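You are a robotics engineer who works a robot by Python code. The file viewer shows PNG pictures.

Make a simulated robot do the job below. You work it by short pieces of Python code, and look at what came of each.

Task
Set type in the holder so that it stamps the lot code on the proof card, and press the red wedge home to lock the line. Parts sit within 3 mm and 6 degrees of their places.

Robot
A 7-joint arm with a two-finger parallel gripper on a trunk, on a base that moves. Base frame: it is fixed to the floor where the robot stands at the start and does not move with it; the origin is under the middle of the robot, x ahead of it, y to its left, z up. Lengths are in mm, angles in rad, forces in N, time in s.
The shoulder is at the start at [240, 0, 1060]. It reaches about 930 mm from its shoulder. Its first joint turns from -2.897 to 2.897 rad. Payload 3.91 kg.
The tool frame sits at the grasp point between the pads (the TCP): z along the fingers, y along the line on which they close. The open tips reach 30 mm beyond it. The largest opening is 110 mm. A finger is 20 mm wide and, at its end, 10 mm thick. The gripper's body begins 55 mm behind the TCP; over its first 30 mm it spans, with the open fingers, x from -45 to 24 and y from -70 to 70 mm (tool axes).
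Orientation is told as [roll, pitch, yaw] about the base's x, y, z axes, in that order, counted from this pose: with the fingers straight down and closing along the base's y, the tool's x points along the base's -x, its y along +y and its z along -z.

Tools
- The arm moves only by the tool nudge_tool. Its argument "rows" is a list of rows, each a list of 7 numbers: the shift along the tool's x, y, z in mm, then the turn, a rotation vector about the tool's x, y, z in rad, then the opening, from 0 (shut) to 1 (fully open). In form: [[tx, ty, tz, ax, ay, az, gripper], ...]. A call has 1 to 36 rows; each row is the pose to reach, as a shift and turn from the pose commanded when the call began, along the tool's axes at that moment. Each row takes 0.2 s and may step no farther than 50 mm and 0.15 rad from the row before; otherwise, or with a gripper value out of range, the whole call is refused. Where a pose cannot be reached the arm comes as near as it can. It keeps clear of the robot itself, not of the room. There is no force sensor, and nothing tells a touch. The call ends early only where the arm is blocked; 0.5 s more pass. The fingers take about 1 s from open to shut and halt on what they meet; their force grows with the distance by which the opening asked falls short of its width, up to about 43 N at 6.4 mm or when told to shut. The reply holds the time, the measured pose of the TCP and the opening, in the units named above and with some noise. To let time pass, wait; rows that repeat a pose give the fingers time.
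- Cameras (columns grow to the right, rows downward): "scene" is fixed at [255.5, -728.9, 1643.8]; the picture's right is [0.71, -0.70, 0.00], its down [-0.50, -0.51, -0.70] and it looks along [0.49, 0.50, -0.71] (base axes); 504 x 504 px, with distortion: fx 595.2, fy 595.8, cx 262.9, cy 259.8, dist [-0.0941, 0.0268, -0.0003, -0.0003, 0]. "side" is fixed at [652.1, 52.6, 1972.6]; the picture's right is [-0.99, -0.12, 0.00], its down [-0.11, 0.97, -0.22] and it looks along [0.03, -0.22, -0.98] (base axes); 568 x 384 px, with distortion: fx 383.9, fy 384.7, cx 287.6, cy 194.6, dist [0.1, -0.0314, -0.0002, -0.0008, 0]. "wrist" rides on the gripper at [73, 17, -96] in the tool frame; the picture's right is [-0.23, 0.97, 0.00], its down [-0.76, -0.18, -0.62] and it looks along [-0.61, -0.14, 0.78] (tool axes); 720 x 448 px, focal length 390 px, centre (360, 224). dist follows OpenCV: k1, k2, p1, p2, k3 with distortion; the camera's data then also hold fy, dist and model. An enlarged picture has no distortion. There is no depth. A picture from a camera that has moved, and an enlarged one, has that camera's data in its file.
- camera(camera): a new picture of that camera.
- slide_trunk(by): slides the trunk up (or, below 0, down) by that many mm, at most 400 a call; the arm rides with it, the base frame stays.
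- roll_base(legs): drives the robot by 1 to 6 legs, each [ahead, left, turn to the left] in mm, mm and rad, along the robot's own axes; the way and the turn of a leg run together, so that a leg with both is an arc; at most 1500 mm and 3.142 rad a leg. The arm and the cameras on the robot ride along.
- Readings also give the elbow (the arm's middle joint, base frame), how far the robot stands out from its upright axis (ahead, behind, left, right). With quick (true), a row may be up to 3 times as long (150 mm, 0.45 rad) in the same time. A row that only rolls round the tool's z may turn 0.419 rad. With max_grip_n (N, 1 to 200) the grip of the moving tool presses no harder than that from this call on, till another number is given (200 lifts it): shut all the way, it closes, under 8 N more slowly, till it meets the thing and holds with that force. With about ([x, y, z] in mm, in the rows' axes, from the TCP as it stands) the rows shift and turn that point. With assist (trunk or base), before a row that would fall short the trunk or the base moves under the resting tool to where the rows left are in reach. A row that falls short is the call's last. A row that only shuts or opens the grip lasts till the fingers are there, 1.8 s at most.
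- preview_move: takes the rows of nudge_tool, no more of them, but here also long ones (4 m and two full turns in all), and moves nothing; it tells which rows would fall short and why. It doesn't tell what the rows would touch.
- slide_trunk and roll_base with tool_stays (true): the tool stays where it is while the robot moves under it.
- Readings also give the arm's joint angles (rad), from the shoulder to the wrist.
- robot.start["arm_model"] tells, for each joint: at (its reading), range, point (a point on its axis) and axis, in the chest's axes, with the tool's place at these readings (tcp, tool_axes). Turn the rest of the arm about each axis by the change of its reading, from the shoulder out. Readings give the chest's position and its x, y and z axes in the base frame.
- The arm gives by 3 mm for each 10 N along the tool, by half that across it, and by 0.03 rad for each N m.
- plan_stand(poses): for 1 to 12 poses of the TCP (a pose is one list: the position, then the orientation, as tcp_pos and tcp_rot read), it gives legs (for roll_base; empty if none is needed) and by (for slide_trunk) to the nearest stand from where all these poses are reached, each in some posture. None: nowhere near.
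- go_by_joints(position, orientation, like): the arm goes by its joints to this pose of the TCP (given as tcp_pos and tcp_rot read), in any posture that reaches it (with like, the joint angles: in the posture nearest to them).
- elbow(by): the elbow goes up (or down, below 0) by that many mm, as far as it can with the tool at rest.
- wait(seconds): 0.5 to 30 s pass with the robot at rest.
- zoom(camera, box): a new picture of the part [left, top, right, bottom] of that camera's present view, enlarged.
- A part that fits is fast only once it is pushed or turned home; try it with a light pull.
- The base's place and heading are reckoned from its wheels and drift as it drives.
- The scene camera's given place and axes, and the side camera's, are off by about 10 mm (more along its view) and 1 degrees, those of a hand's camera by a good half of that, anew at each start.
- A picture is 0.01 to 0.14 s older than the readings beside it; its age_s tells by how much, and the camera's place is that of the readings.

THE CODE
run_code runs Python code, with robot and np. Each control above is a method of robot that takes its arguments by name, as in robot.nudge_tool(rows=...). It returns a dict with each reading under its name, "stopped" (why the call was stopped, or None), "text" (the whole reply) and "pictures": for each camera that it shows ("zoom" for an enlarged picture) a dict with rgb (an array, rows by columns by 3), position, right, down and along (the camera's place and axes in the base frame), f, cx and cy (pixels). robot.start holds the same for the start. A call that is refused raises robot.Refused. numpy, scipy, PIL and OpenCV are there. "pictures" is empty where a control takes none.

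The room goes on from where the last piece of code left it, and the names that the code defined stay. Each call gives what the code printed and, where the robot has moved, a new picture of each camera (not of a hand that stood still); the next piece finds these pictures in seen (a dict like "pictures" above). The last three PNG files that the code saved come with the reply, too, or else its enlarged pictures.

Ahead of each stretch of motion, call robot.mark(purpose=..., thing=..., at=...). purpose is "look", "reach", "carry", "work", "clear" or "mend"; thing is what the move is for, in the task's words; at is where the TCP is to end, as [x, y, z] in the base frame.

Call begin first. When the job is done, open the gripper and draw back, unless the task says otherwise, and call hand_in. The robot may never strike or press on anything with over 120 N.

Request:
begin()

```text
The code runs in /workdir/runs/start0.
t: 0.0
tcp_pos: [421.6, -268.4, 1131.2]
tcp_rot: [0.0, 0.0, 0.001]
gripper_width: 109.9
joint angles: [-0.257, 2.016, 0.984, 2.075, 0.881, 1.803, 1.103]
elbow: [554.2, 51.7, 1234.1]
trunk travel left (down, up): [-575.0, 107.0]
robot x, y, heading: [-1.3, -0.6, 0.001]
stands out: [631.0, 340.0, 340.0, 340.0]
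chest position: [139.7, 0.6, 1059.4]
chest axes: [[1.0, 0.0, 0.0], [0.0, 1.0, 0.0], [0.0, 0.0, 1.0]]
at 0 s; pictures: scene, wrist, side
```

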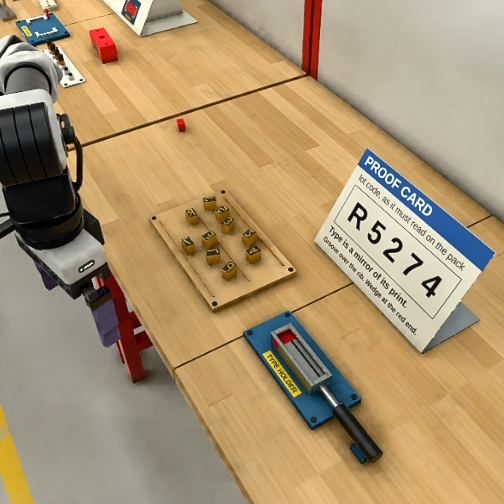

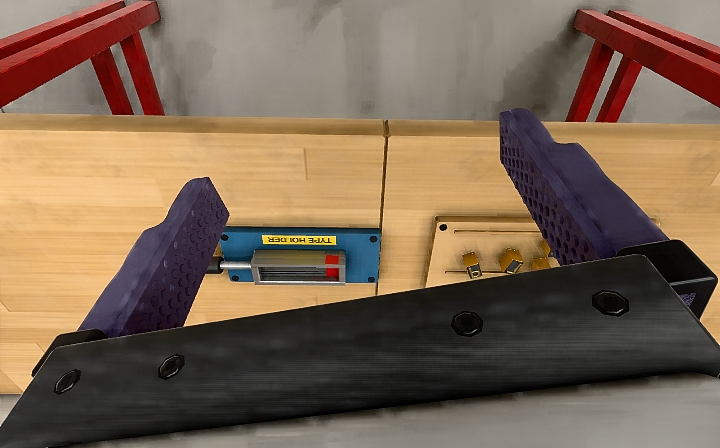

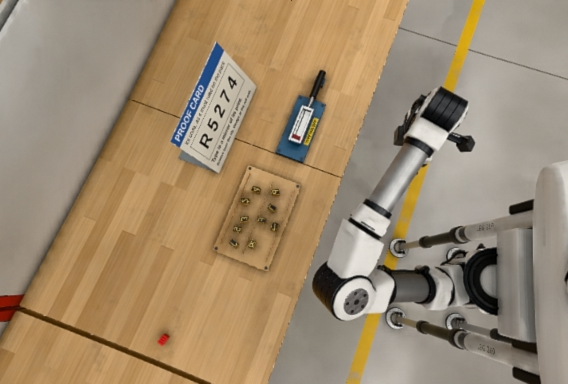

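```python
from PIL import Image
import cv2
print(robot.start.keys())
for k,v in robot.start.items():
    if k not in('pictures','text'): print(k,v)
for c,p in robot.start['pictures'].items():
    print(c,{k:v for k,v in p.items() if k!='rgb'})
def save(p,name):
    Image.fromarray(p['rgb']).save(name)
def info(p): return {k:v for k,v in p.items() if k!='rgb'}
Z={}
for nm,cam,box in [('tray','scene',[165,185,275,295]),('hold','scene',[250,300,370,420]),('card','scene',[305,145,504,360])]:
    r=robot.zoom(camera=cam,box=box); p=r['pictures']['zoom']; Z[nm]=p; save(p,nm+'.png'); print(info(p),p['rgb'].shape)
```

```text
dict_keys(['stopped', 'text', 't', 'tcp_pos', 'tcp_rot', 'gripper_width', 'joint angles', 'elbow', 'trunk travel left (down, up)', 'robot x, y, heading', 'stands out', 'chest position', 'chest axes', 'pictures', 'arm_model'])
stopped None
t 0.0
tcp_pos [421.6, -268.4, 1131.2]
tcp_rot [0.0, 0.0, 0.001]
gripper_width 109.9
joint angles [-0.257, 2.016, 0.984, 2.075, 0.881, 1.803, 1.103]
elbow [554.2, 51.7, 1234.1]
trunk travel left (down, up) [-575.0, 107.0]
robot x, y, heading [-1.3, -0.6, 0.001]
stands out [631.0, 340.0, 340.0, 340.0]
chest position [139.7, 0.6, 1059.4]
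chest axes [[1.0, 0.0, 0.0], [0.0, 1.0, 0.0], [0.0, 0.0, 1.0]]
arm_model {'at': [-0.25709, 2.01568, 0.98367, 2.07572, 0.88226, 1.80223, 1.10305], 'range': [[-2.86234, 2.86234], [-1.15192, 2.16421], [-2.56563, 2.56563], [0.03491, 2.56563], [-2.86234, 2.86234], [-2.00713, 2.00713], [-3.00197, 3.00197]], 'point': [[100.0, 0.0, 100.0], [100.0, 0.0, 0.0], [194.3, 24.8, 46.5], [413.6, 52.1, 172.6], [389.7, -55.7, 220.8], [282.3, -268.4, 277.0], [282.3, -268.4, 207.0]], 'axis': [[0.0, 0.0, -1.0], [0.2543, -0.9671, 0.0], [0.8729, 0.2296, 0.4304], [0.4874, -0.4446, -0.7515], [-0.4388, -0.8688, 0.2293], [0.8926, -0.4508, 0.0001], [0.0001, 0.0, -1.0]], 'slides': [False, False, False, False, False, False, False], 'tcp': [282.3, -268.4, 72.0], 'tool_axes': [[-1.0, -0.0001, -0.0001], [-0.0001, 1.0, 0.0], [0.0001, 0.0, -1.0]]}
scene {'position': array([ 255.5, -728.9, 1643.8]), 'right': array([ 0.7144, -0.6997,  0.    ]), 'down': array([-0.4978, -0.5082, -0.7028]), 'along': array([ 0.4918,  0.5021, -0.7114]), 'f': 595.2, 'cx': 262.9, 'cy': 259.8, 'fy': 595.8, 'dist': array([-0.0941,  0.0268, -0.0003, -0.0003,  0.    ]), 'model': 'radial', 'age_s': 0.039}
wrist {'position': array([ 350.3, -252.3, 1227.5]), 'right': array([ 2.265e-01,  9.740e-01, -1.000e-04]), 'down': array([ 0.7617, -0.177 ,  0.6234]), 'along': array([ 0.6071, -0.1412, -0.782 ]), 'f': 390.2, 'cx': 360.0, 'cy': 224.0, 'age_s': 0.048}
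side {'position': array([ 652.1,   52.6, 1972.6]), 'right': array([-0.9931, -0.1169,  0.    ]), 'down': array([-0.1141,  0.9694, -0.2173]), 'along': array([ 0.0254, -0.2158, -0.9761]), 'f': 383.9, 'cx': 287.6, 'cy': 194.6, 'fy': 384.7, 'dist': array([ 0.1   , -0.0314, -0.0002, -0.0008,  0.    ]), 'model': 'radial', 'age_s': 0.089}
{'position': array([ 255.5, -728.9, 1643.8]), 'right': array([ 0.7144, -0.6997,  0.    ]), 'down': array([-0.4978, -0.5082, -0.7028]), 'along': array([ 0.4918,  0.5021, -0.7114]), 'f': 2718.3, 'cx': 448.6, 'cy': 342.6, 'age_s': 0.039} (504, 504, 3)
{'position': array([ 255.5, -728.9, 1643.8]), 'right': array([ 0.7144, -0.6997,  0.    ]), 'down': array([-0.4978, -0.5082, -0.7028]), 'along': array([ 0.4918,  0.5021, -0.7114]), 'f': 2470.6, 'cx': 54.3, 'cy': -167.0, 'age_s': 0.039} (504, 504, 3)
{'position': array([ 255.5, -728.9, 1643.8]), 'right': array([ 0.7144, -0.6997,  0.    ]), 'down': array([-0.4978, -0.5082, -0.7028]), 'along': array([ 0.4918,  0.5021, -0.7114]), 'f': 1371.0, 'cx': -79.6, 'cy': 269.0, 'age_s': 0.039} (504, 504, 3)
at 0 s; pictures: tray.png, hold.png, card.png
```

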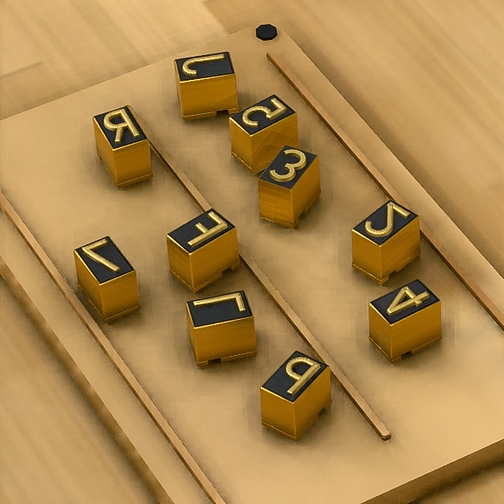

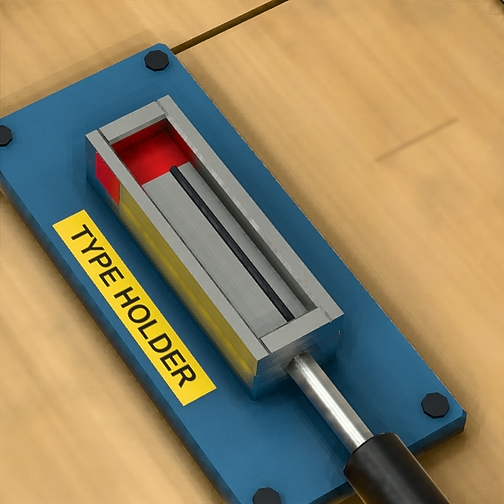

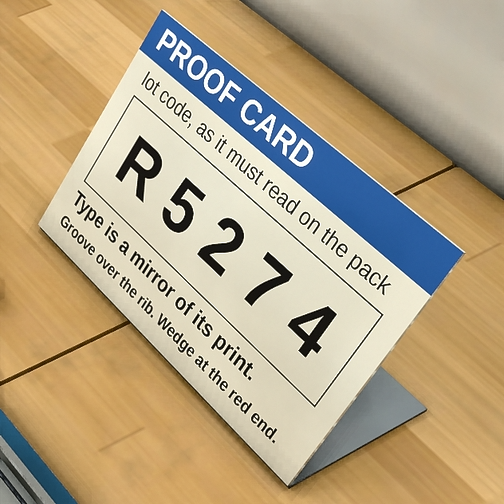

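```python
for nm,cam,box in [('s_tray','side',[205,175,305,260]),('s_hold','side',[260,90,350,165]),('wedge','scene',[155,100,205,150])]:
    r=robot.zoom(camera=cam,box=box); p=r['pictures']['zoom']; Z[nm]=p; save(p,nm+'.png'); print(info(p),p['rgb'].shape)
```

```text
{'position': array([ 652.1,   52.6, 1972.6]), 'right': array([-0.9931, -0.1169,  0.    ]), 'down': array([-0.1141,  0.9694, -0.2173]), 'along': array([ 0.0254, -0.2158, -0.9761]), 'f': 1736.7, 'cx': 430.4, 'cy': 88.3, 'age_s': 0.089} (383, 568, 3)
{'position': array([ 652.1,   52.6, 1972.6]), 'right': array([-0.9931, -0.1169,  0.    ]), 'down': array([-0.1141,  0.9694, -0.2173]), 'along': array([ 0.0254, -0.2158, -0.9761]), 'f': 1981.1, 'cx': 194.3, 'cy': 534.7, 'age_s': 0.089} (383, 568, 3)
{'position': array([ 255.5, -728.9, 1643.8]), 'right': array([ 0.7144, -0.6997,  0.    ]), 'down': array([-0.4978, -0.5082, -0.7028]), 'along': array([ 0.4918,  0.5021, -0.7114]), 'f': 5879.0, 'cx': 1076.6, 'cy': 1591.3, 'age_s': 0.039} (504, 504, 3)
at 0 s; pictures: s_tray.png, s_hold.png, wedge.png
```

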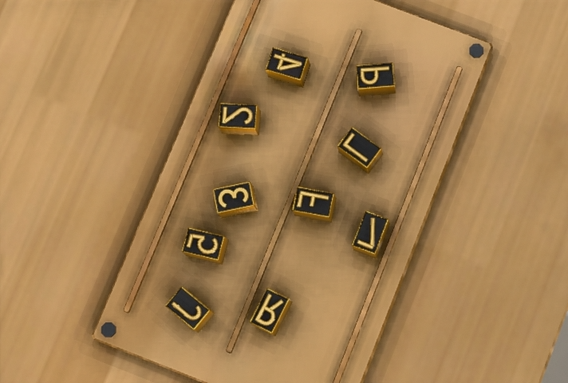

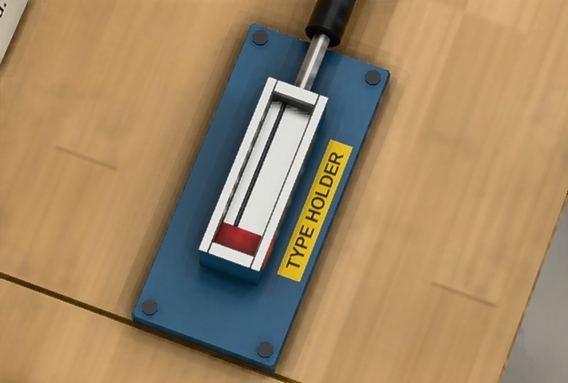

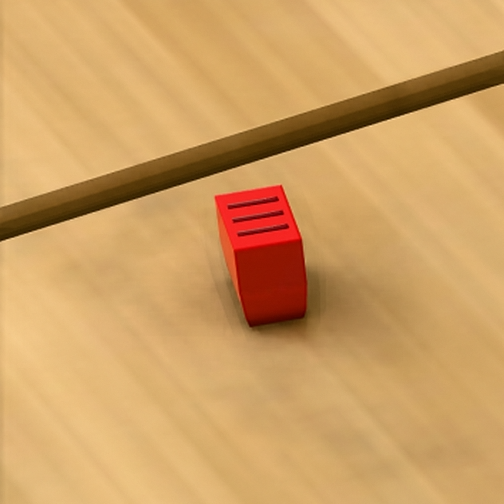

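```python
def zoom(nm,cam,box,up=1):
    r=robot.zoom(camera=cam,box=box); p=r['pictures']['zoom']; Z[nm]=p
    im=Image.fromarray(p['rgb'])
    if up!=1: im=im.resize((int(im.width*up),int(im.height*up)),Image.LANCZOS)
    im.save(nm+'.png'); print(nm,{k:p[k] for k in('f','cx','cy')},p['rgb'].shape); return p
zoom('tray2','scene',[178,193,265,283],2);zoom('s_tray2','side',[208,182,303,252],2);zoom('s_wedge','side',[120,310,210,370],2);
```

```text
tray2 {'f': 3325.6, 'cx': 483.9, 'cy': 373.9} (504, 504, 3)
s_tray2 {'f': 2106.9, 'cx': 458.8, 'cy': 68.9} (383, 568, 3)
s_wedge {'f': 2490.0, 'cx': 1060.0, 'cy': -728.4} (383, 568, 3)
at 0 s; pictures: tray2.png, s_tray2.png, s_wedge.png
```

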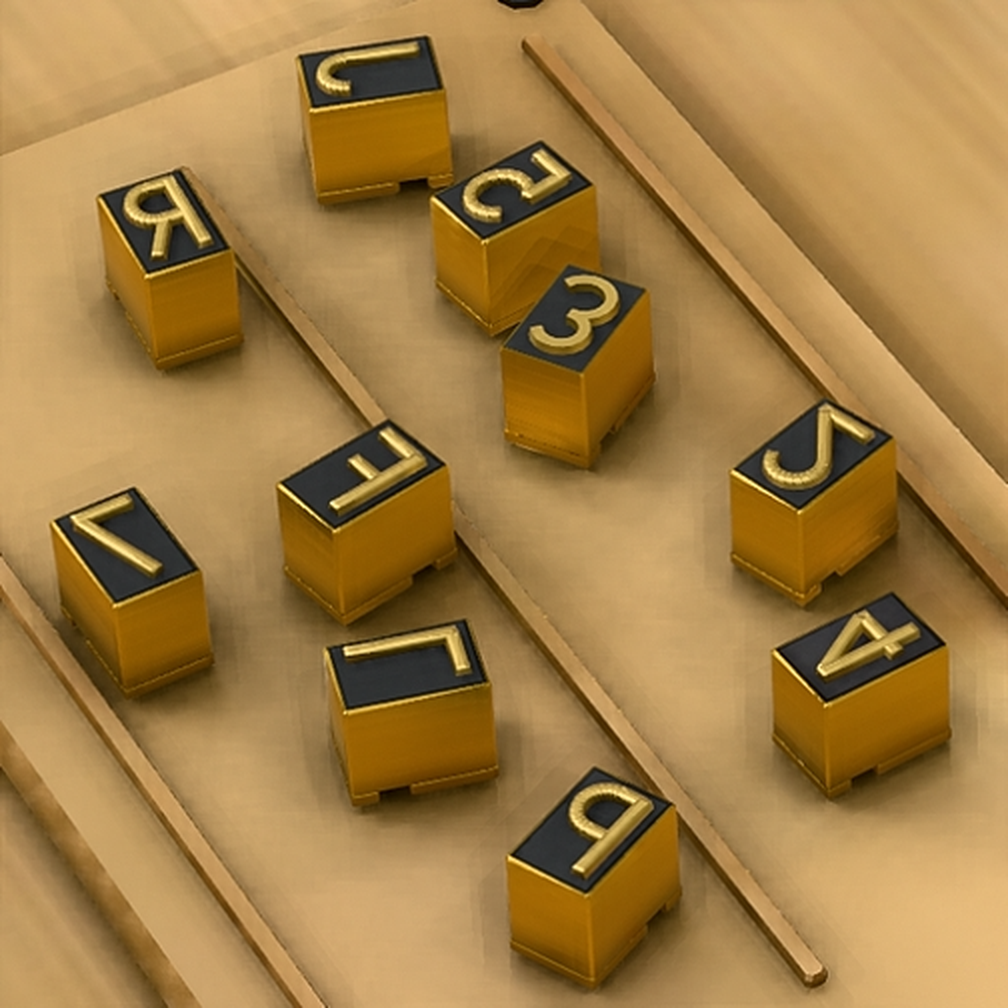

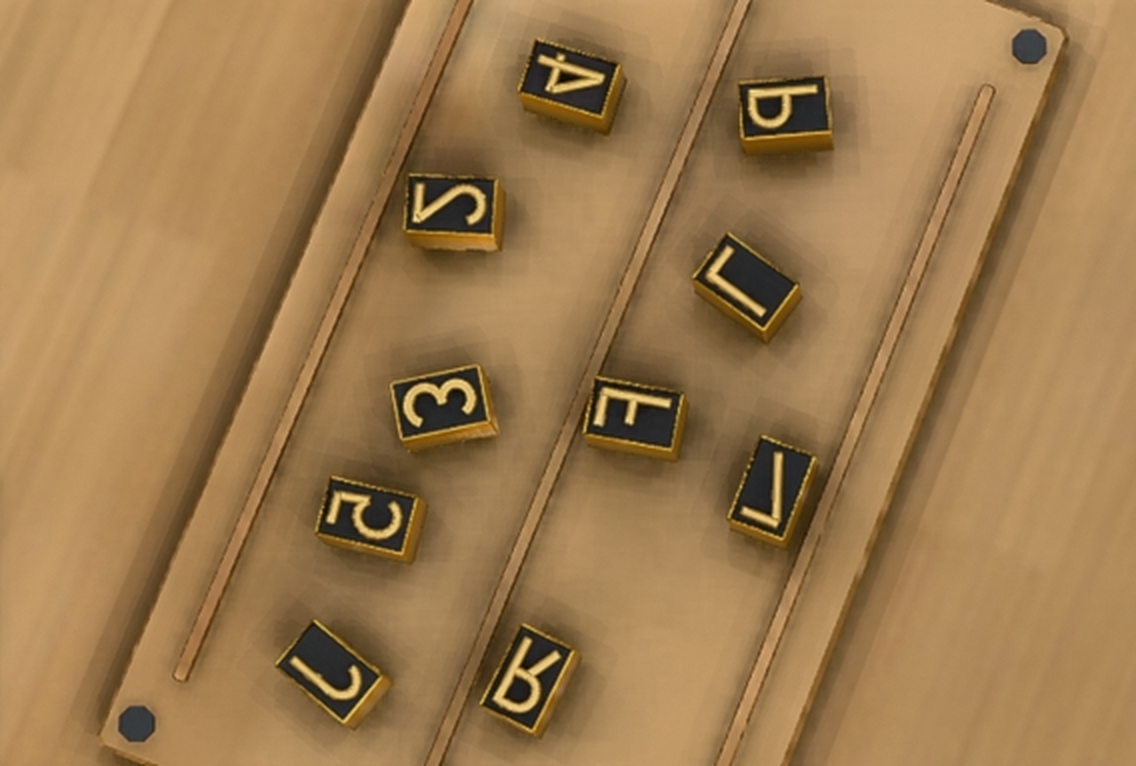

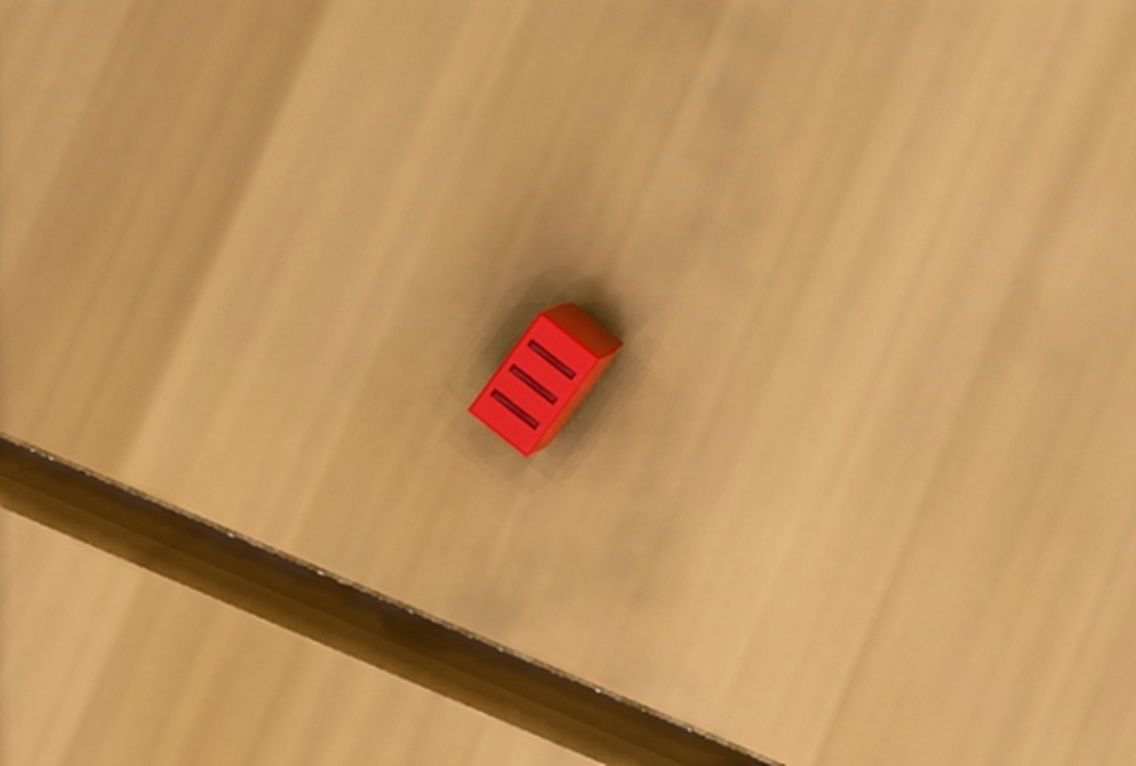

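```python
def ray(p,u,v):
    d=p['right']*(u-p['cx'])/p['f']+p['down']*(v-p['cy'])/p['f']+p['along']; return np.array(p['position'],float),d/np.linalg.norm(d)
def tri(*rs):
    A=np.zeros((3,3));b=np.zeros(3)
    for o,d in rs:
        M=np.eye(3)-np.outer(d,d);A+=M;b+=M@o
    X=np.linalg.solve(A,b); return X,[round(float(np.linalg.norm(np.cross(X-o,d))),1) for o,d in rs]
def onz(p,u,v,z):
    o,d=ray(p,u,v); return o+d*(z-o[2])/d[2]
np.set_printoptions(precision=2,suppress=True,linewidth=160)
for n,a,b in [('R',(165,220),(525,675)),('5',(514,190),(366,514)),('2',(812,456),(451,203)),('7',(124,545),(770,487)),('4',(859,647),(569,77))]:
    print(n,tri(ray(Z['tray2'],a[0]/2,a[1]/2),ray(Z['s_tray2'],b[0]/2,b[1]/2)))
for n,a,b in [('b1',(156,60),(149,307)),('b2',(2,135),(265,349)),('b3',(434,404),(259,37)),('b4',(265,498),(372,77)),('c1',(168,96),(199,250)),('c2',(86,134),(261,271)),('c3',(343,314),(269,77)),('c4',(256,362),(327,97))]:
    print(n,tri(ray(Z['hold'],*a),ray(Z['s_hold'],*b)))
print(tri(ray(Z['wedge'],258,217),ray(Z['s_wedge'],534/2,384/2)))
zoom('hold2','scene',[258,315,342,399],2);zoom('s_hold2','side',[255,90,350,154],2);zoom('w_hold','wrist',[235,225,365,300],2);
```

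```text
R (array([757.01, -30.91, 911.96]), [4.9, 4.9])
5 (array([802.94, -66.5 , 912.74]), [4.3, 4.3])
2 (array([ 793.49, -148.75,  912.09]), [3.8, 3.8])
7 (array([702.46, -85.66, 909.95]), [4.4, 4.4])
4 (array([ 768.26, -185.54,  911.74]), [3.4, 3.4])
b1 (array([ 719.75, -315.4 ,  889.96]), [2.4, 2.4])
b2 (array([ 651.19, -298.9 ,  888.58]), [1.9, 1.9])
b3 (array([ 676.4 , -490.51,  890.21]), [1.4, 1.4])
b4 (array([ 607.43, -473.4 ,  889.38]), [1.2, 1.2])
c1 (array([ 694.67, -344.12,  914.84]), [1.9, 1.9])
c2 (array([ 658.91, -335.68,  915.96]), [1.4, 1.4])
c3 (array([ 667.37, -453.57,  915.7 ]), [1.3, 1.3])
c4 (array([ 632.44, -445.31,  914.7 ]), [1.8, 1.8])
(array([948.04, 237.19, 906.52]), [7.0, 7.0])
hold2 {'f': 3535.8, 'cx': 30.0, 'cy': -327.9} (504, 504, 3)
s_hold2 {'f': 2302.8, 'cx': 194.9, 'cy': 623.2} (383, 568, 3)
w_hold {'f': 2161.3, 'cx': 692.3, 'cy': 10.8} (448, 720, 3)
at 0 s; pictures: hold2.png, s_hold2.png, w_hold.png
```

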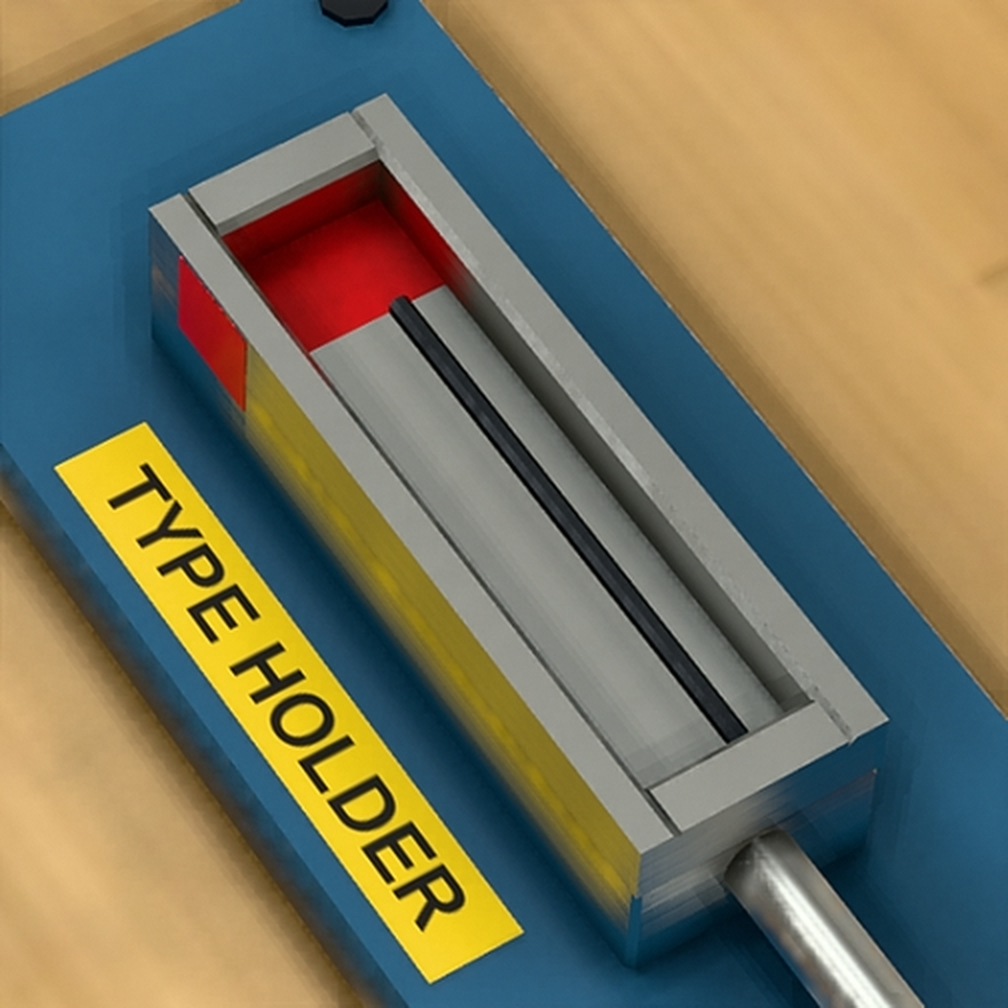

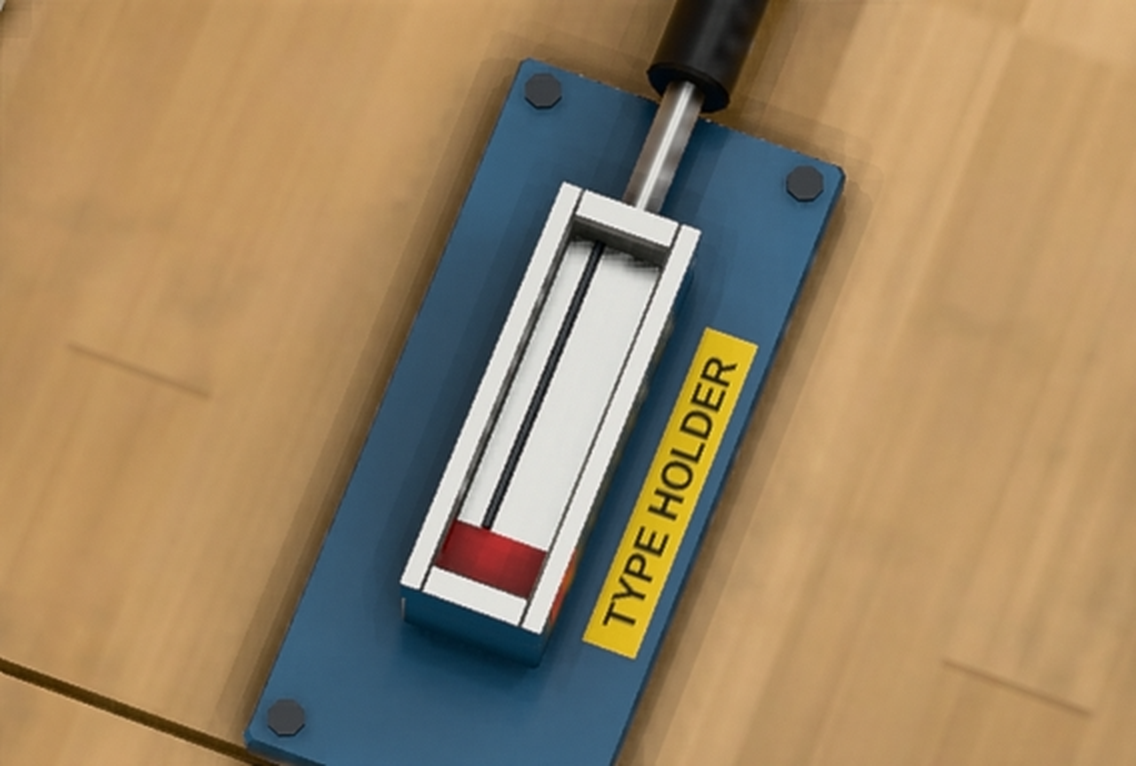

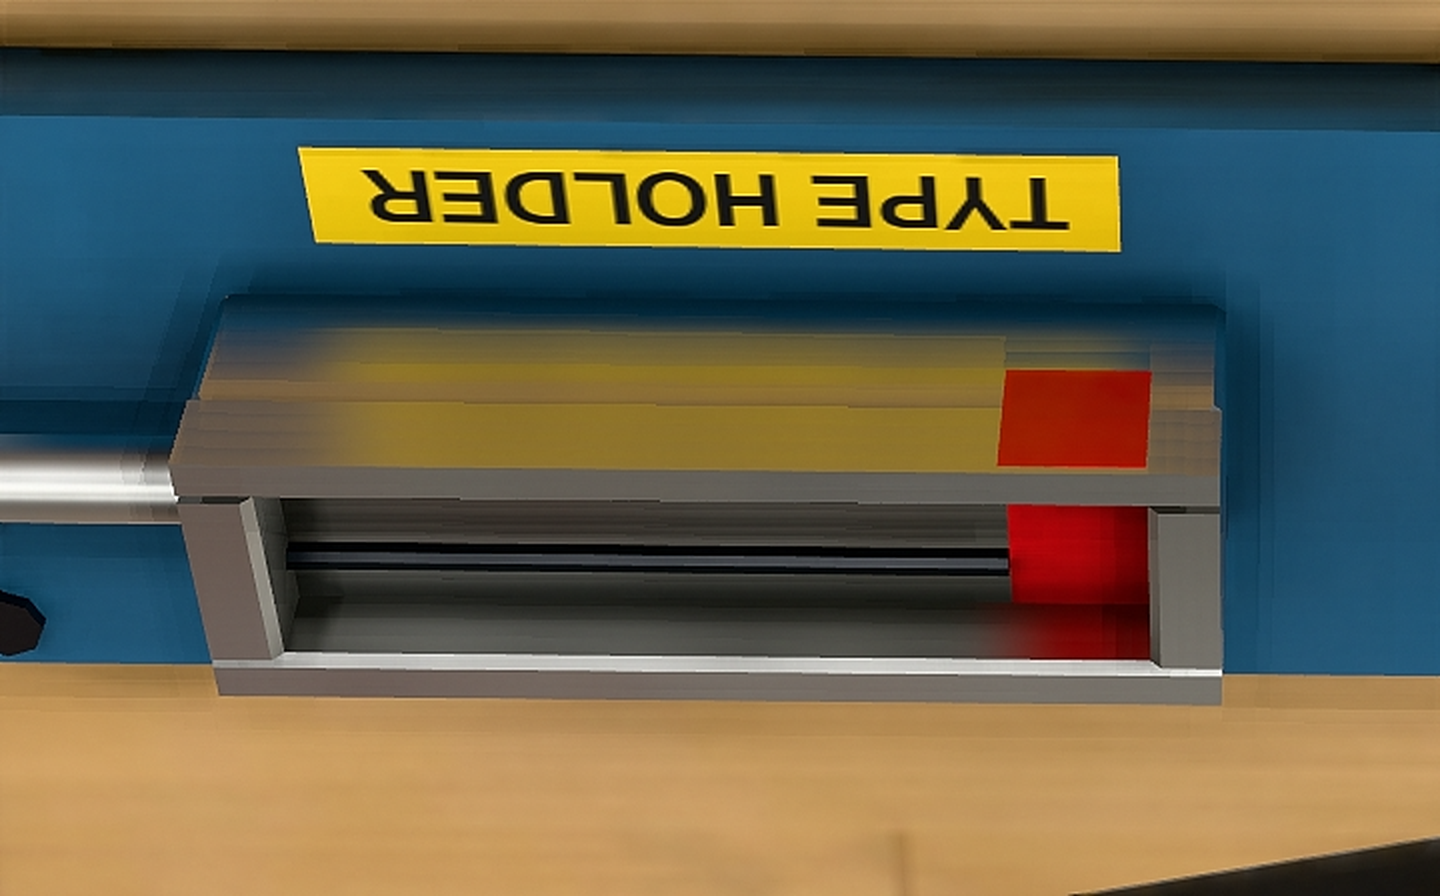

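```python
r=robot.camera(camera='wrist'); print(r['text']); print(info(r['pictures']['wrist']))
r=robot.camera(camera='wrist'); print(r['text']); print(info(r['pictures']['wrist']))
zoom('w_fl','wrist',[120,165,300,277],2);zoom('w_fr','wrist',[450,95,630,207],2);zoom('w_tray','wrist',[420,205,580,305],2);
d=np.radians
poses=[[757,-31,935,0,0,d(-22)],[803,-66,935,0,0,d(-93)],[793,-149,935,0,0,d(97)],[702,-86,935,0,0,d(-13)],[768,-186,935,0,0,d(81)],[655,-430,950,0,0,d(-104)],[948,237,930,0,0,d(-28)]]
print(robot.plan_stand(poses=poses)['text'])
```

```text
taken
{'position': array([ 350.3, -252.3, 1227.5]), 'right': array([ 0.23,  0.97, -0.  ]), 'down': array([ 0.76, -0.18,  0.62]), 'along': array([ 0.61, -0.14, -0.78]), 'f': 390.2, 'cx': 360.0, 'cy': 224.0, 'age_s': 0.048}
taken
{'position': array([ 350.3, -252.3, 1227.5]), 'right': array([ 0.23,  0.97, -0.  ]), 'down': array([ 0.76, -0.18,  0.62]), 'along': array([ 0.61, -0.14, -0.78]), 'f': 390.2, 'cx': 360.0, 'cy': 224.0, 'age_s': 0.048}
w_fl {'f': 1560.9, 'cx': 960.0, 'cy': 236.0} (448, 720, 3)
w_fr {'f': 1560.9, 'cx': -360.0, 'cy': 516.0} (448, 720, 3)
w_tray {'f': 1748.2, 'cx': -267.2, 'cy': 85.1} (448, 720, 3)
legs: [[150.0, 75.0, 0.0]]
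by: 0.0
at 0 s; pictures: scene, wrist, side, w_fl.png, w_fr.png, w_tray.png
```

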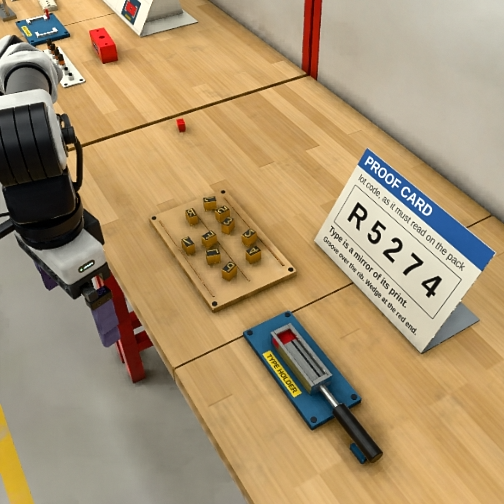

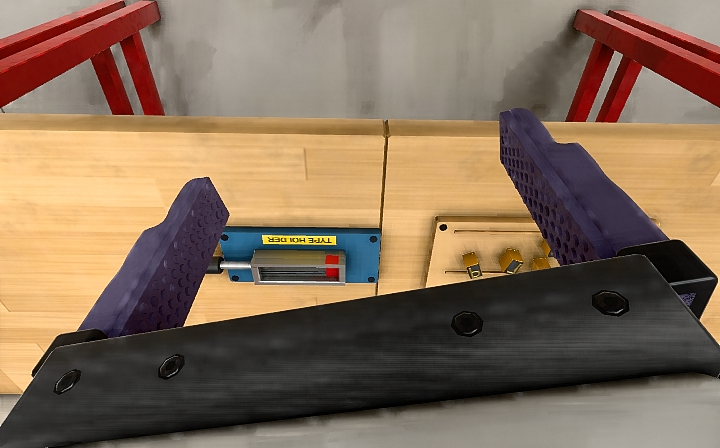

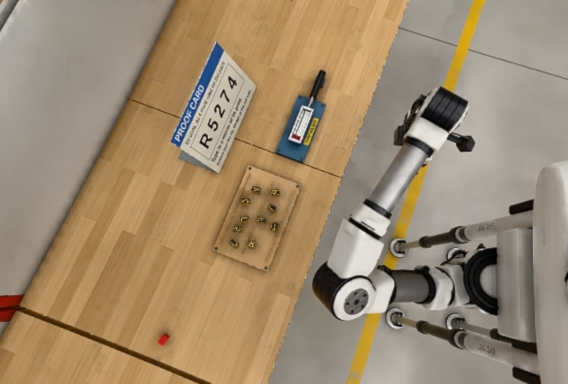

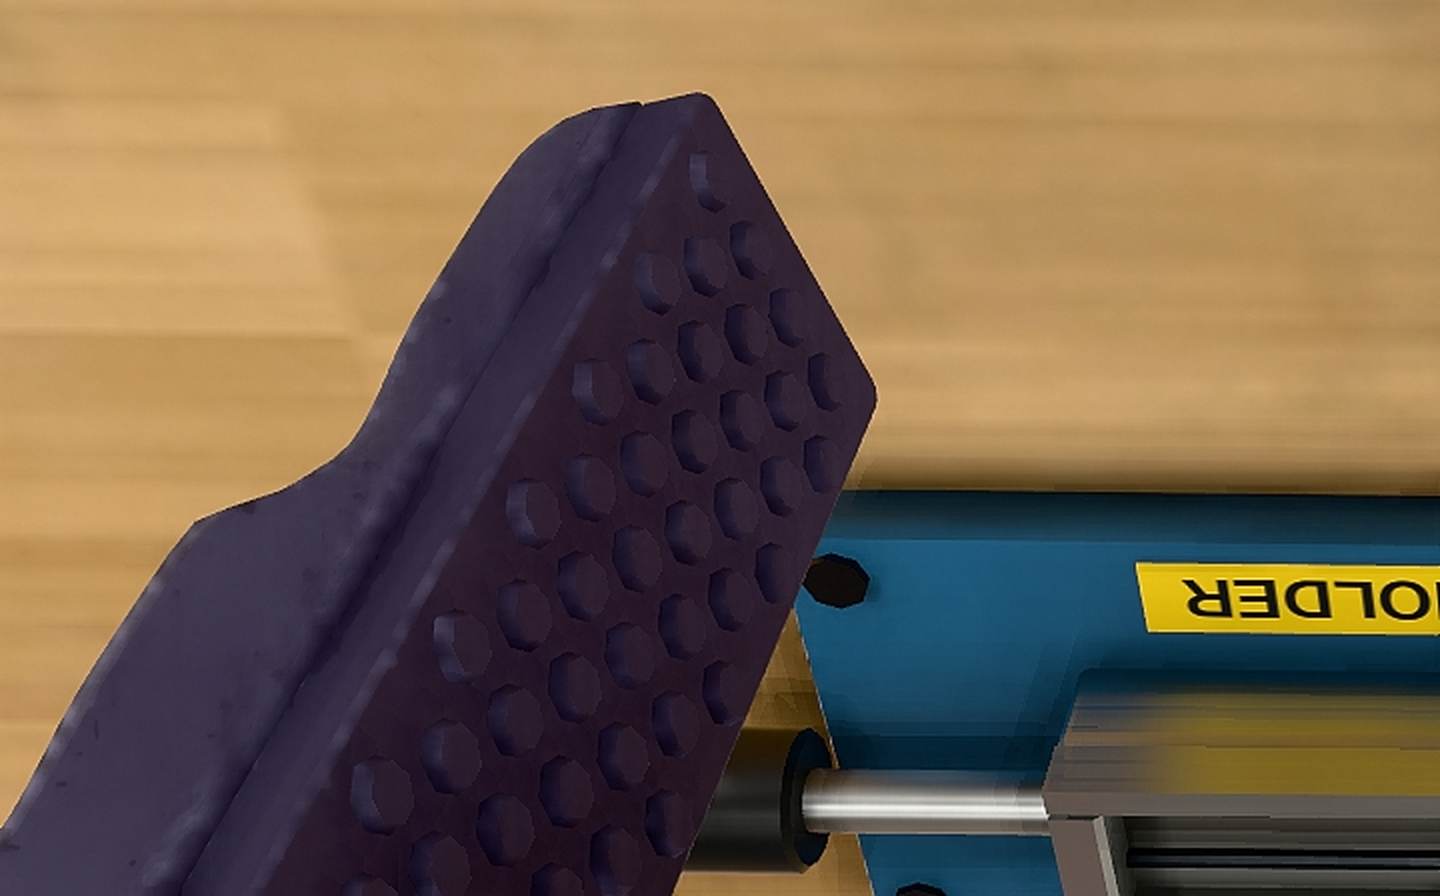

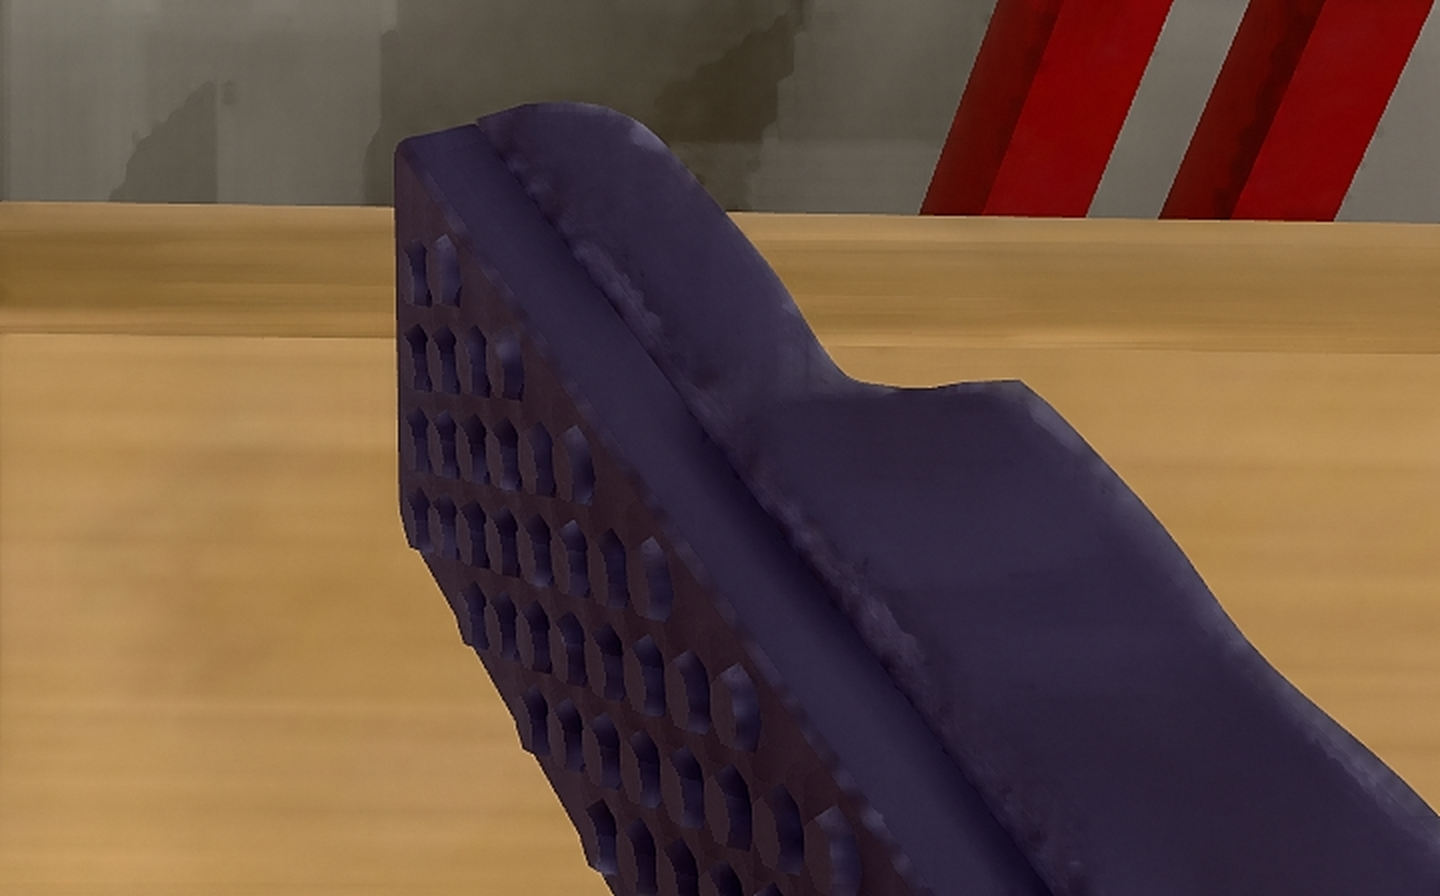

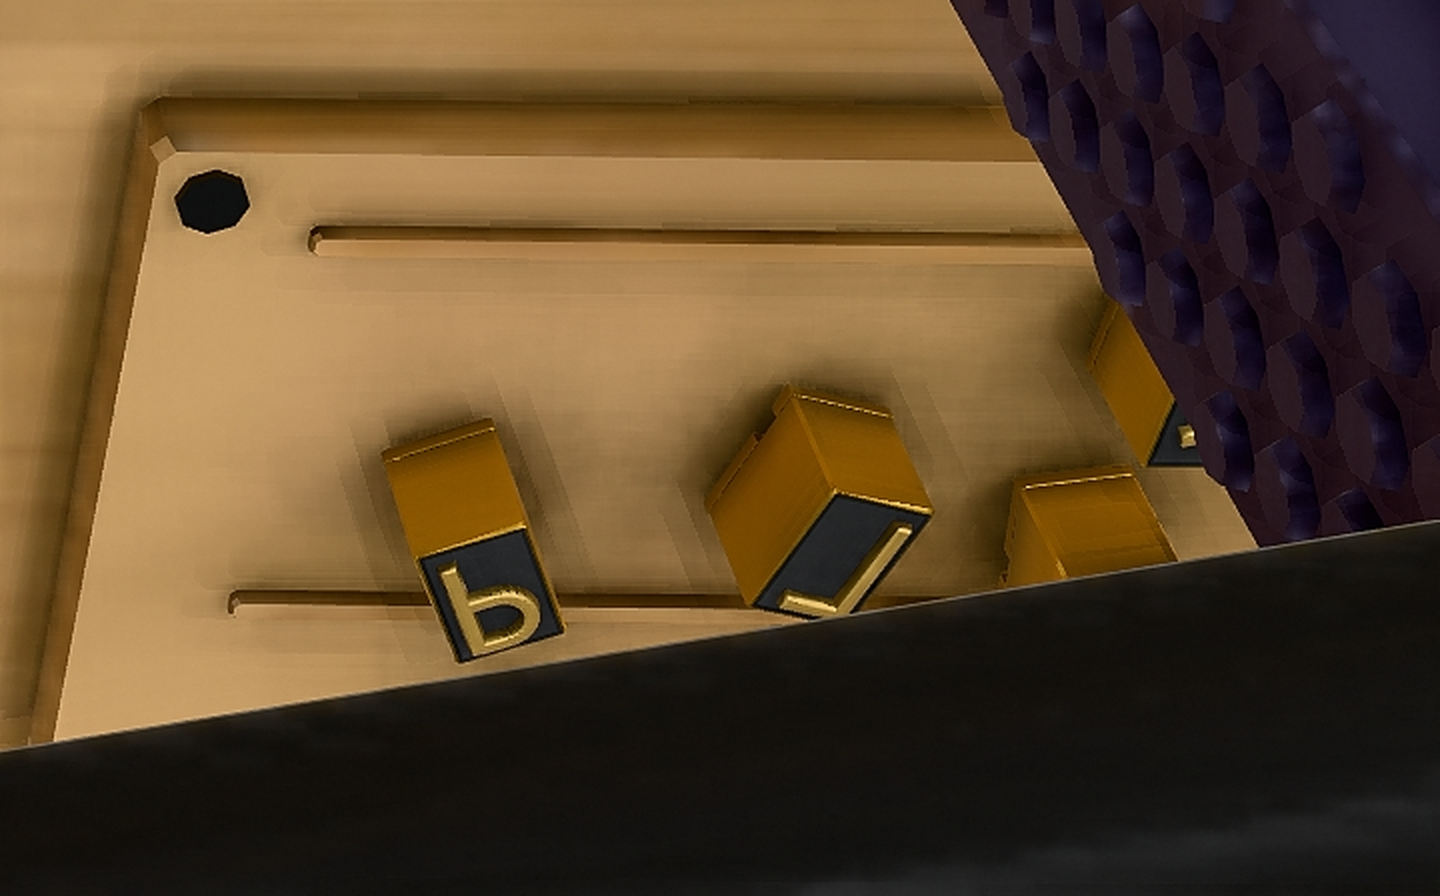

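```python
from scipy.spatial.transform import Rotation as Rot
from scipy.optimize import least_squares
from scipy import ndimage as ndi
SIZE={'scene':(504,504),'side':(568,384),'wrist':(720,448)}
def camR(p):
    R=np.stack([p['right'],p['down'],p['along']],1); U,_,V=np.linalg.svd(R); return U@V
def proj_full(p,X):
    q=camR(p).T@(np.array(X,float)-p['position']); x,y=q[0]/q[2],q[1]/q[2]
    if 'dist' in p:
        k1,k2,p1,p2,k3=p['dist']; r2=x*x+y*y; s=1+k1*r2+k2*r2*r2+k3*r2**3
        x,y=x*s+2*p1*x*y+p2*(r2+2*x*x),y*s+p1*(r2+2*y*y)+2*p2*x*y
    return np.array([p['cx']+p['f']*x,p['cy']+p.get('fy',p['f'])*y])
def zoom_px(cam,uv,k=6):
    W,H=SIZE[cam]; w,h=W/k,H/k
    l=min(max(uv[0]-w/2,0),W-w); t=min(max(uv[1]-h/2,0),H-h)
    p=robot.zoom(camera=cam,box=[float(l),float(t),float(l+w),float(t+h)])['pictures']['zoom']; p['cam']=cam; return p
def undist(p,uv):
    K=np.array([[p['f'],0,p['cx']],[0,p.get('fy',p['f']),p['cy']],[0,0,1]])
    return cv2.undistortPoints(np.array(uv,float).reshape(1,1,2),K,np.array(p.get('dist',np.zeros(5)),float)).ravel()
def blob(p,uv,rad):
    g=p['rgb'].astype(float).max(2); u,v=int(round(uv[0])),int(round(uv[1])); R=int(rad*2.2)
    y0,x0=max(v-R,0),max(u-R,0); sub=ndi.gaussian_filter(g,0.7)[y0:v+R,x0:u+R]
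    sm=ndi.uniform_filter(sub,max(int(rad*0.9),3)); yy,xx=np.mgrid[:sub.shape[0],:sub.shape[1]]
    sm=sm+1000*(np.hypot(yy-(v-y0),xx-(u-x0))>rad*1.0)
    cy,cx=np.unravel_index(sm.argmin(),sm.shape); rr=np.hypot(yy-cy,xx-cx)
    lo=np.median(sub[rr<rad*0.45]); hi=np.median(sub[(rr>rad*1.3)&(rr<rad*1.6)])
    m=sub<(lo+hi)/2; m=ndi.binary_opening(m,iterations=2); lab,n=ndi.label(m); m=ndi.binary_fill_holes(lab==lab[cy,cx])
    c=np.array([xx[m].mean()+x0,yy[m].mean()+y0]); return c,m.sum(),(lo,hi),m,(x0,y0)
P0=robot.start['pictures']
guess={'scene':{'hb1':(287.5,315),'hb2':(250.5,332.5),'hb3':(353,397),'hb4':(313,419),'tb1':(223.5,192),'tb2':(155,218),'tb3':(291,269),'tb4':(217,303)},
'side':{'hb1':(280.5,151),'hb2':(303,159),'hb3':(301,98),'hb4':(323,106),'tb1':(217,249),'tb2':(266,267),'tb3':(250,168),'tb4':(298,186)},
'wrist':{'hb1':(371,279),'hb2':(373.5,239),'hb3':(235,278.5),'hb4':(224.5,237.5),'tb4':(443.5,227.5)}}
OBS=[];tiles=[]
for cam,gs in guess.items():
    for n,uv in gs.items():
        p=zoom_px(cam,uv); xy=undist(P0[cam],uv); z=np.array([p['cx']+p['f']*xy[0],p['cy']+p['f']*xy[1]])
        dist={'scene':1030,'side':1150,'wrist':480}[cam]
        c,a,lh,m,o=blob(p,z,4.5*p['f']/dist)
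        print(cam,n,z,c,a,np.round(lh),p['f'],p['cx'],p['cy'])
        OBS.append(dict(cam=cam,view=0,name=n,xy=np.array([(c[0]-p['cx'])/p['f'],(c[1]-p['cy'])/p['f']]),f=p['f']))
        t=cv2.getRectSubPix(p['rgb'],(80,80),tuple(map(float,c))); t=cv2.resize(t,(160,160)); cv2.drawMarker(t,(80,80),(255,0,0),cv2.MARKER_CROSS,10); tiles.append(t)
while len(tiles)%7: tiles.append(np.zeros_like(tiles[0]))
Image.fromarray(np.vstack([np.hstack(tiles[i:i+7]) for i in range(0,len(tiles),7)])).save('tiles.png')
```

```text
scene hb1 [251.5  251.26] [251.43 249.24] 882 [ 40. 123.] 3557.6 104.3 -78.7
scene hb2 [252.07 250.92] [247.44 252.39] 936 [ 45. 126.] 3553.9 326.2 -183.4
scene hb3 [250.29 249.98] [255.81 249.06] 1127 [42. 94.] 3486.1 -281.4 -558.8
scene hb4 [250.55 249.89] [254.22 253.59] 1201 [48. 94.] 3482.5 -44.9 -687.8
scene tb1 [252.81 252.78] [249.61 251.73] 501 [ 36. 192.] 3553.9 488.4 657.8
scene tb2 [253.29 252.94] [246.59 252.85] 562 [ 39. 203.] 3528.6 895.1 501.3
scene tb3 [251.65 251.56] [249.84 254.32] 709 [ 36. 224.] 3564.8 83.3 196.5
scene tb4 [252.57 251.14] [238.11 255.68] 828 [ 46. 198.] 3557.6 527.2 -7.1
side hb1 [283.69 190.83] [273.78 187.07] 308 [ 70. 116.] 2308.5 326.3 452.1
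side hb2 [284.13 190.8 ] [273.88 188.87] 224 [71. 80.] 2308.4 191.6 404.2
side hb3 [284.   189.99] [280.11 187.03] 291 [ 65. 109.] 2314.4 203.6 767.5
side hb4 [284.13 189.94] [280.03 185.69] 286 [ 68. 117.] 2318.3 71.5 720.7
side tb1 [282.58 191.57] [276.34 187.48] 330 [ 62. 157.] 2311.2 705.2 -133.5
side tb2 [283.74 192.54] [282.5  197.85] 331 [ 62. 175.] 2314.4 413.4 -241.4
side tb3 [282.9  191.15] [282.04 193.04] 299 [ 63. 197.] 2308.4 508.6 350.5
side tb4 [284.18 191.33] [282.03 192.84] 302 [ 68. 178.] 2302.7 221.8 242.8
wrist hb1 [360.01 224.03] [361.34 227.21] 1200 [ 30. 118.] 2341.4 294.0 -106.0
wrist hb2 [360.01 224.01] [359.28 225.25] 1508 [ 22. 116.] 2341.4 279.0 134.0
wrist hb3 [359.94 224.03] [361.23 222.21] 1216 [ 24. 107.] 2341.4 1110.0 -103.0
wrist hb4 [359.93 224.01] [340.   215.66] 3769 [ 14. 111.] 2341.4 1173.0 143.0
wrist tb4 [360.04 224.  ] [358.44 223.49] 1600 [ 21. 211.] 2341.4 -141.0 203.0
at 0 s; pictures: tiles.png
```

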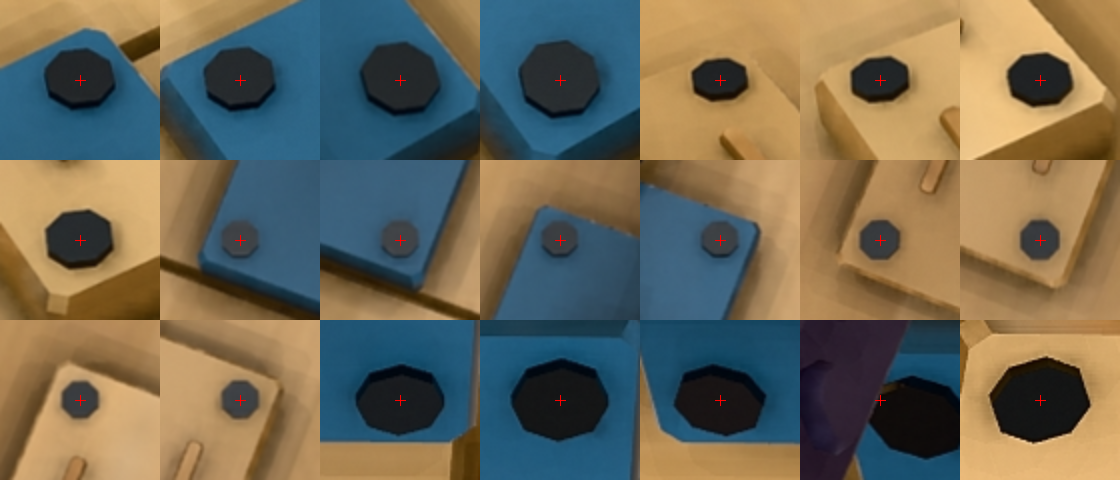

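```python
OBS=[o for o in OBS if not(o['cam']=='wrist' and o['name']=='hb4')]
for o in OBS: o['xy']=o['xy']+0.5/o['f']
R0=np.diag([-1.,1,-1])
def toolR(rpy): return Rot.from_euler('xyz',rpy).as_matrix()@R0
def rv(v): return Rot.from_rotvec(v).as_matrix()
# nominal hand-eye
Rt=toolR(robot.start['tcp_rot']); HE_t0=Rt.T@(P0['wrist']['position']-np.array(robot.start['tcp_pos'])); HE_R0=Rt.T@camR(P0['wrist'])
print(HE_t0,'\n',np.array2string(HE_R0,precision=4))
VIEWS={0:dict(pos=np.array(P0['wrist']['position']),R=camR(P0['wrist']),moved=False,tcp=np.array(robot.start['tcp_pos']))}
NAMES=['hb1','hb2','hb3','hb4','tb1','tb2','tb3','tb4']
def unpack(x):
    return dict(scene=x[0:6],side=x[6:12],wrist=x[12:18],pts={n:np.array([x[20+2*i],x[21+2*i],x[18+(i>=4)]]) for i,n in enumerate(NAMES)})
def corr(pos,R,dl): return pos+R@dl[:3],R@rv(dl[3:])
def res(x):
    S=unpack(x); out=[]
    for o in OBS:
        p=P0[o['cam']]; c,R=corr(p['position'],camR(p),S[o['cam']]); q=R.T@(S['pts'][o['name']]-c)
        out+=list((q[:2]/q[2]-o['xy'])*o['f']/0.4)
    out+=list(S['scene']/[7,7,12,.012,.012,.012])+list(S['side']/[7,7,12,.012,.012,.012])+list(S['wrist']/[4,4,6,.007,.007,.007])
    return np.array(out)
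x0=np.zeros(36); x0[18:20]=889
for i,n in enumerate(NAMES):
    o=[o for o in OBS if o['name']==n and o['cam']=='side'][0]; dd=camR(P0['side'])@np.r_[o['xy'],1]; x0[20+2*i:22+2*i]=(P0['side']['position']+dd*(889-1972.6)/dd[2])[:2]
s=least_squares(res,x0,x_scale='jac'); S=unpack(s.x); print(s.cost); print(s.fun)
for k in('scene','side','wrist'): print(k,S[k][:3],np.degrees(S[k][3:]))
print(S['pts']); print(np.sqrt(np.diag(np.linalg.inv(s.jac.T@s.jac)))[18:])
pt=S['pts']
for a,b in[('hb1','hb2'),('hb3','hb4'),('hb1','hb3'),('hb2','hb4'),('tb1','tb2'),('tb3','tb4'),('tb1','tb3'),('tb2','tb4')]:
    v=pt[a]-pt[b]; print(a,b,np.linalg.norm(v).round(2),np.degrees(np.arctan2(v[1],v[0])).round(2))
```

```text
[ 71.28  16.17 -96.3 ] 
 [[-0.2274 -0.7615 -0.607 ]
 [ 0.9738 -0.1778 -0.1418]
 [ 0.0001 -0.6233  0.782 ]]
3.723308717640078
[-0.25 -0.02  0.07  0.04  0.01 -0.13  0.11  0.18 -0.14 -0.02  0.15  0.01  0.07  0.25 -0.01 -0.3   0.13 -0.14 -0.3  -0.38  0.17 -0.15 -0.13  0.42 -0.11 -0.17
  0.15  0.16 -0.18  0.29  0.27 -0.04 -0.05  0.28  0.14 -0.26 -0.   -0.01 -0.09  0.01  1.1   0.28  0.48 -0.73  0.54  0.95  0.16 -0.5   0.1  -0.36 -0.59 -0.36
  0.63 -0.31 -0.74 -0.89  0.35  0.26]
scene [7.7  1.93 5.73] [-0.5   0.37  0.65]
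side [ 1.09 -3.49  1.24] [-0.25 -0.41 -0.25]
wrist [ 2.51 -1.23 -4.46] [-0.36  0.14  0.1 ]
{'hb1': array([ 730.14, -321.25,  867.58]), 'hb2': array([ 660.02, -303.56,  867.58]), 'hb3': array([ 685.63, -498.6 ,  867.58]), 'hb4': array([ 615.51, -480.94,  867.58]), 'tb1': array([870.47,  -9.52, 867.61]), 'tb2': array([722.34,  27.63, 867.61]), 'tb3': array([ 808.98, -254.99,  867.61]), 'tb4': array([ 660.82, -217.82,  867.61])}
[6.74 6.74 5.28 4.   4.78 3.8  5.   4.69 4.54 4.44 6.69 5.06 5.56 4.98 5.93 4.15 4.82 3.8 ]
hb1 hb2 72.32 -14.16
hb3 hb4 72.31 -14.13
hb1 hb3 182.86 75.91
hb2 hb4 182.89 75.92
tb1 tb2 152.72 -14.08
tb3 tb4 152.75 -14.08
tb1 tb3 253.06 75.94
tb2 tb4 253.05 75.93
at 0 s; pictures: none, as the robot has not moved
```

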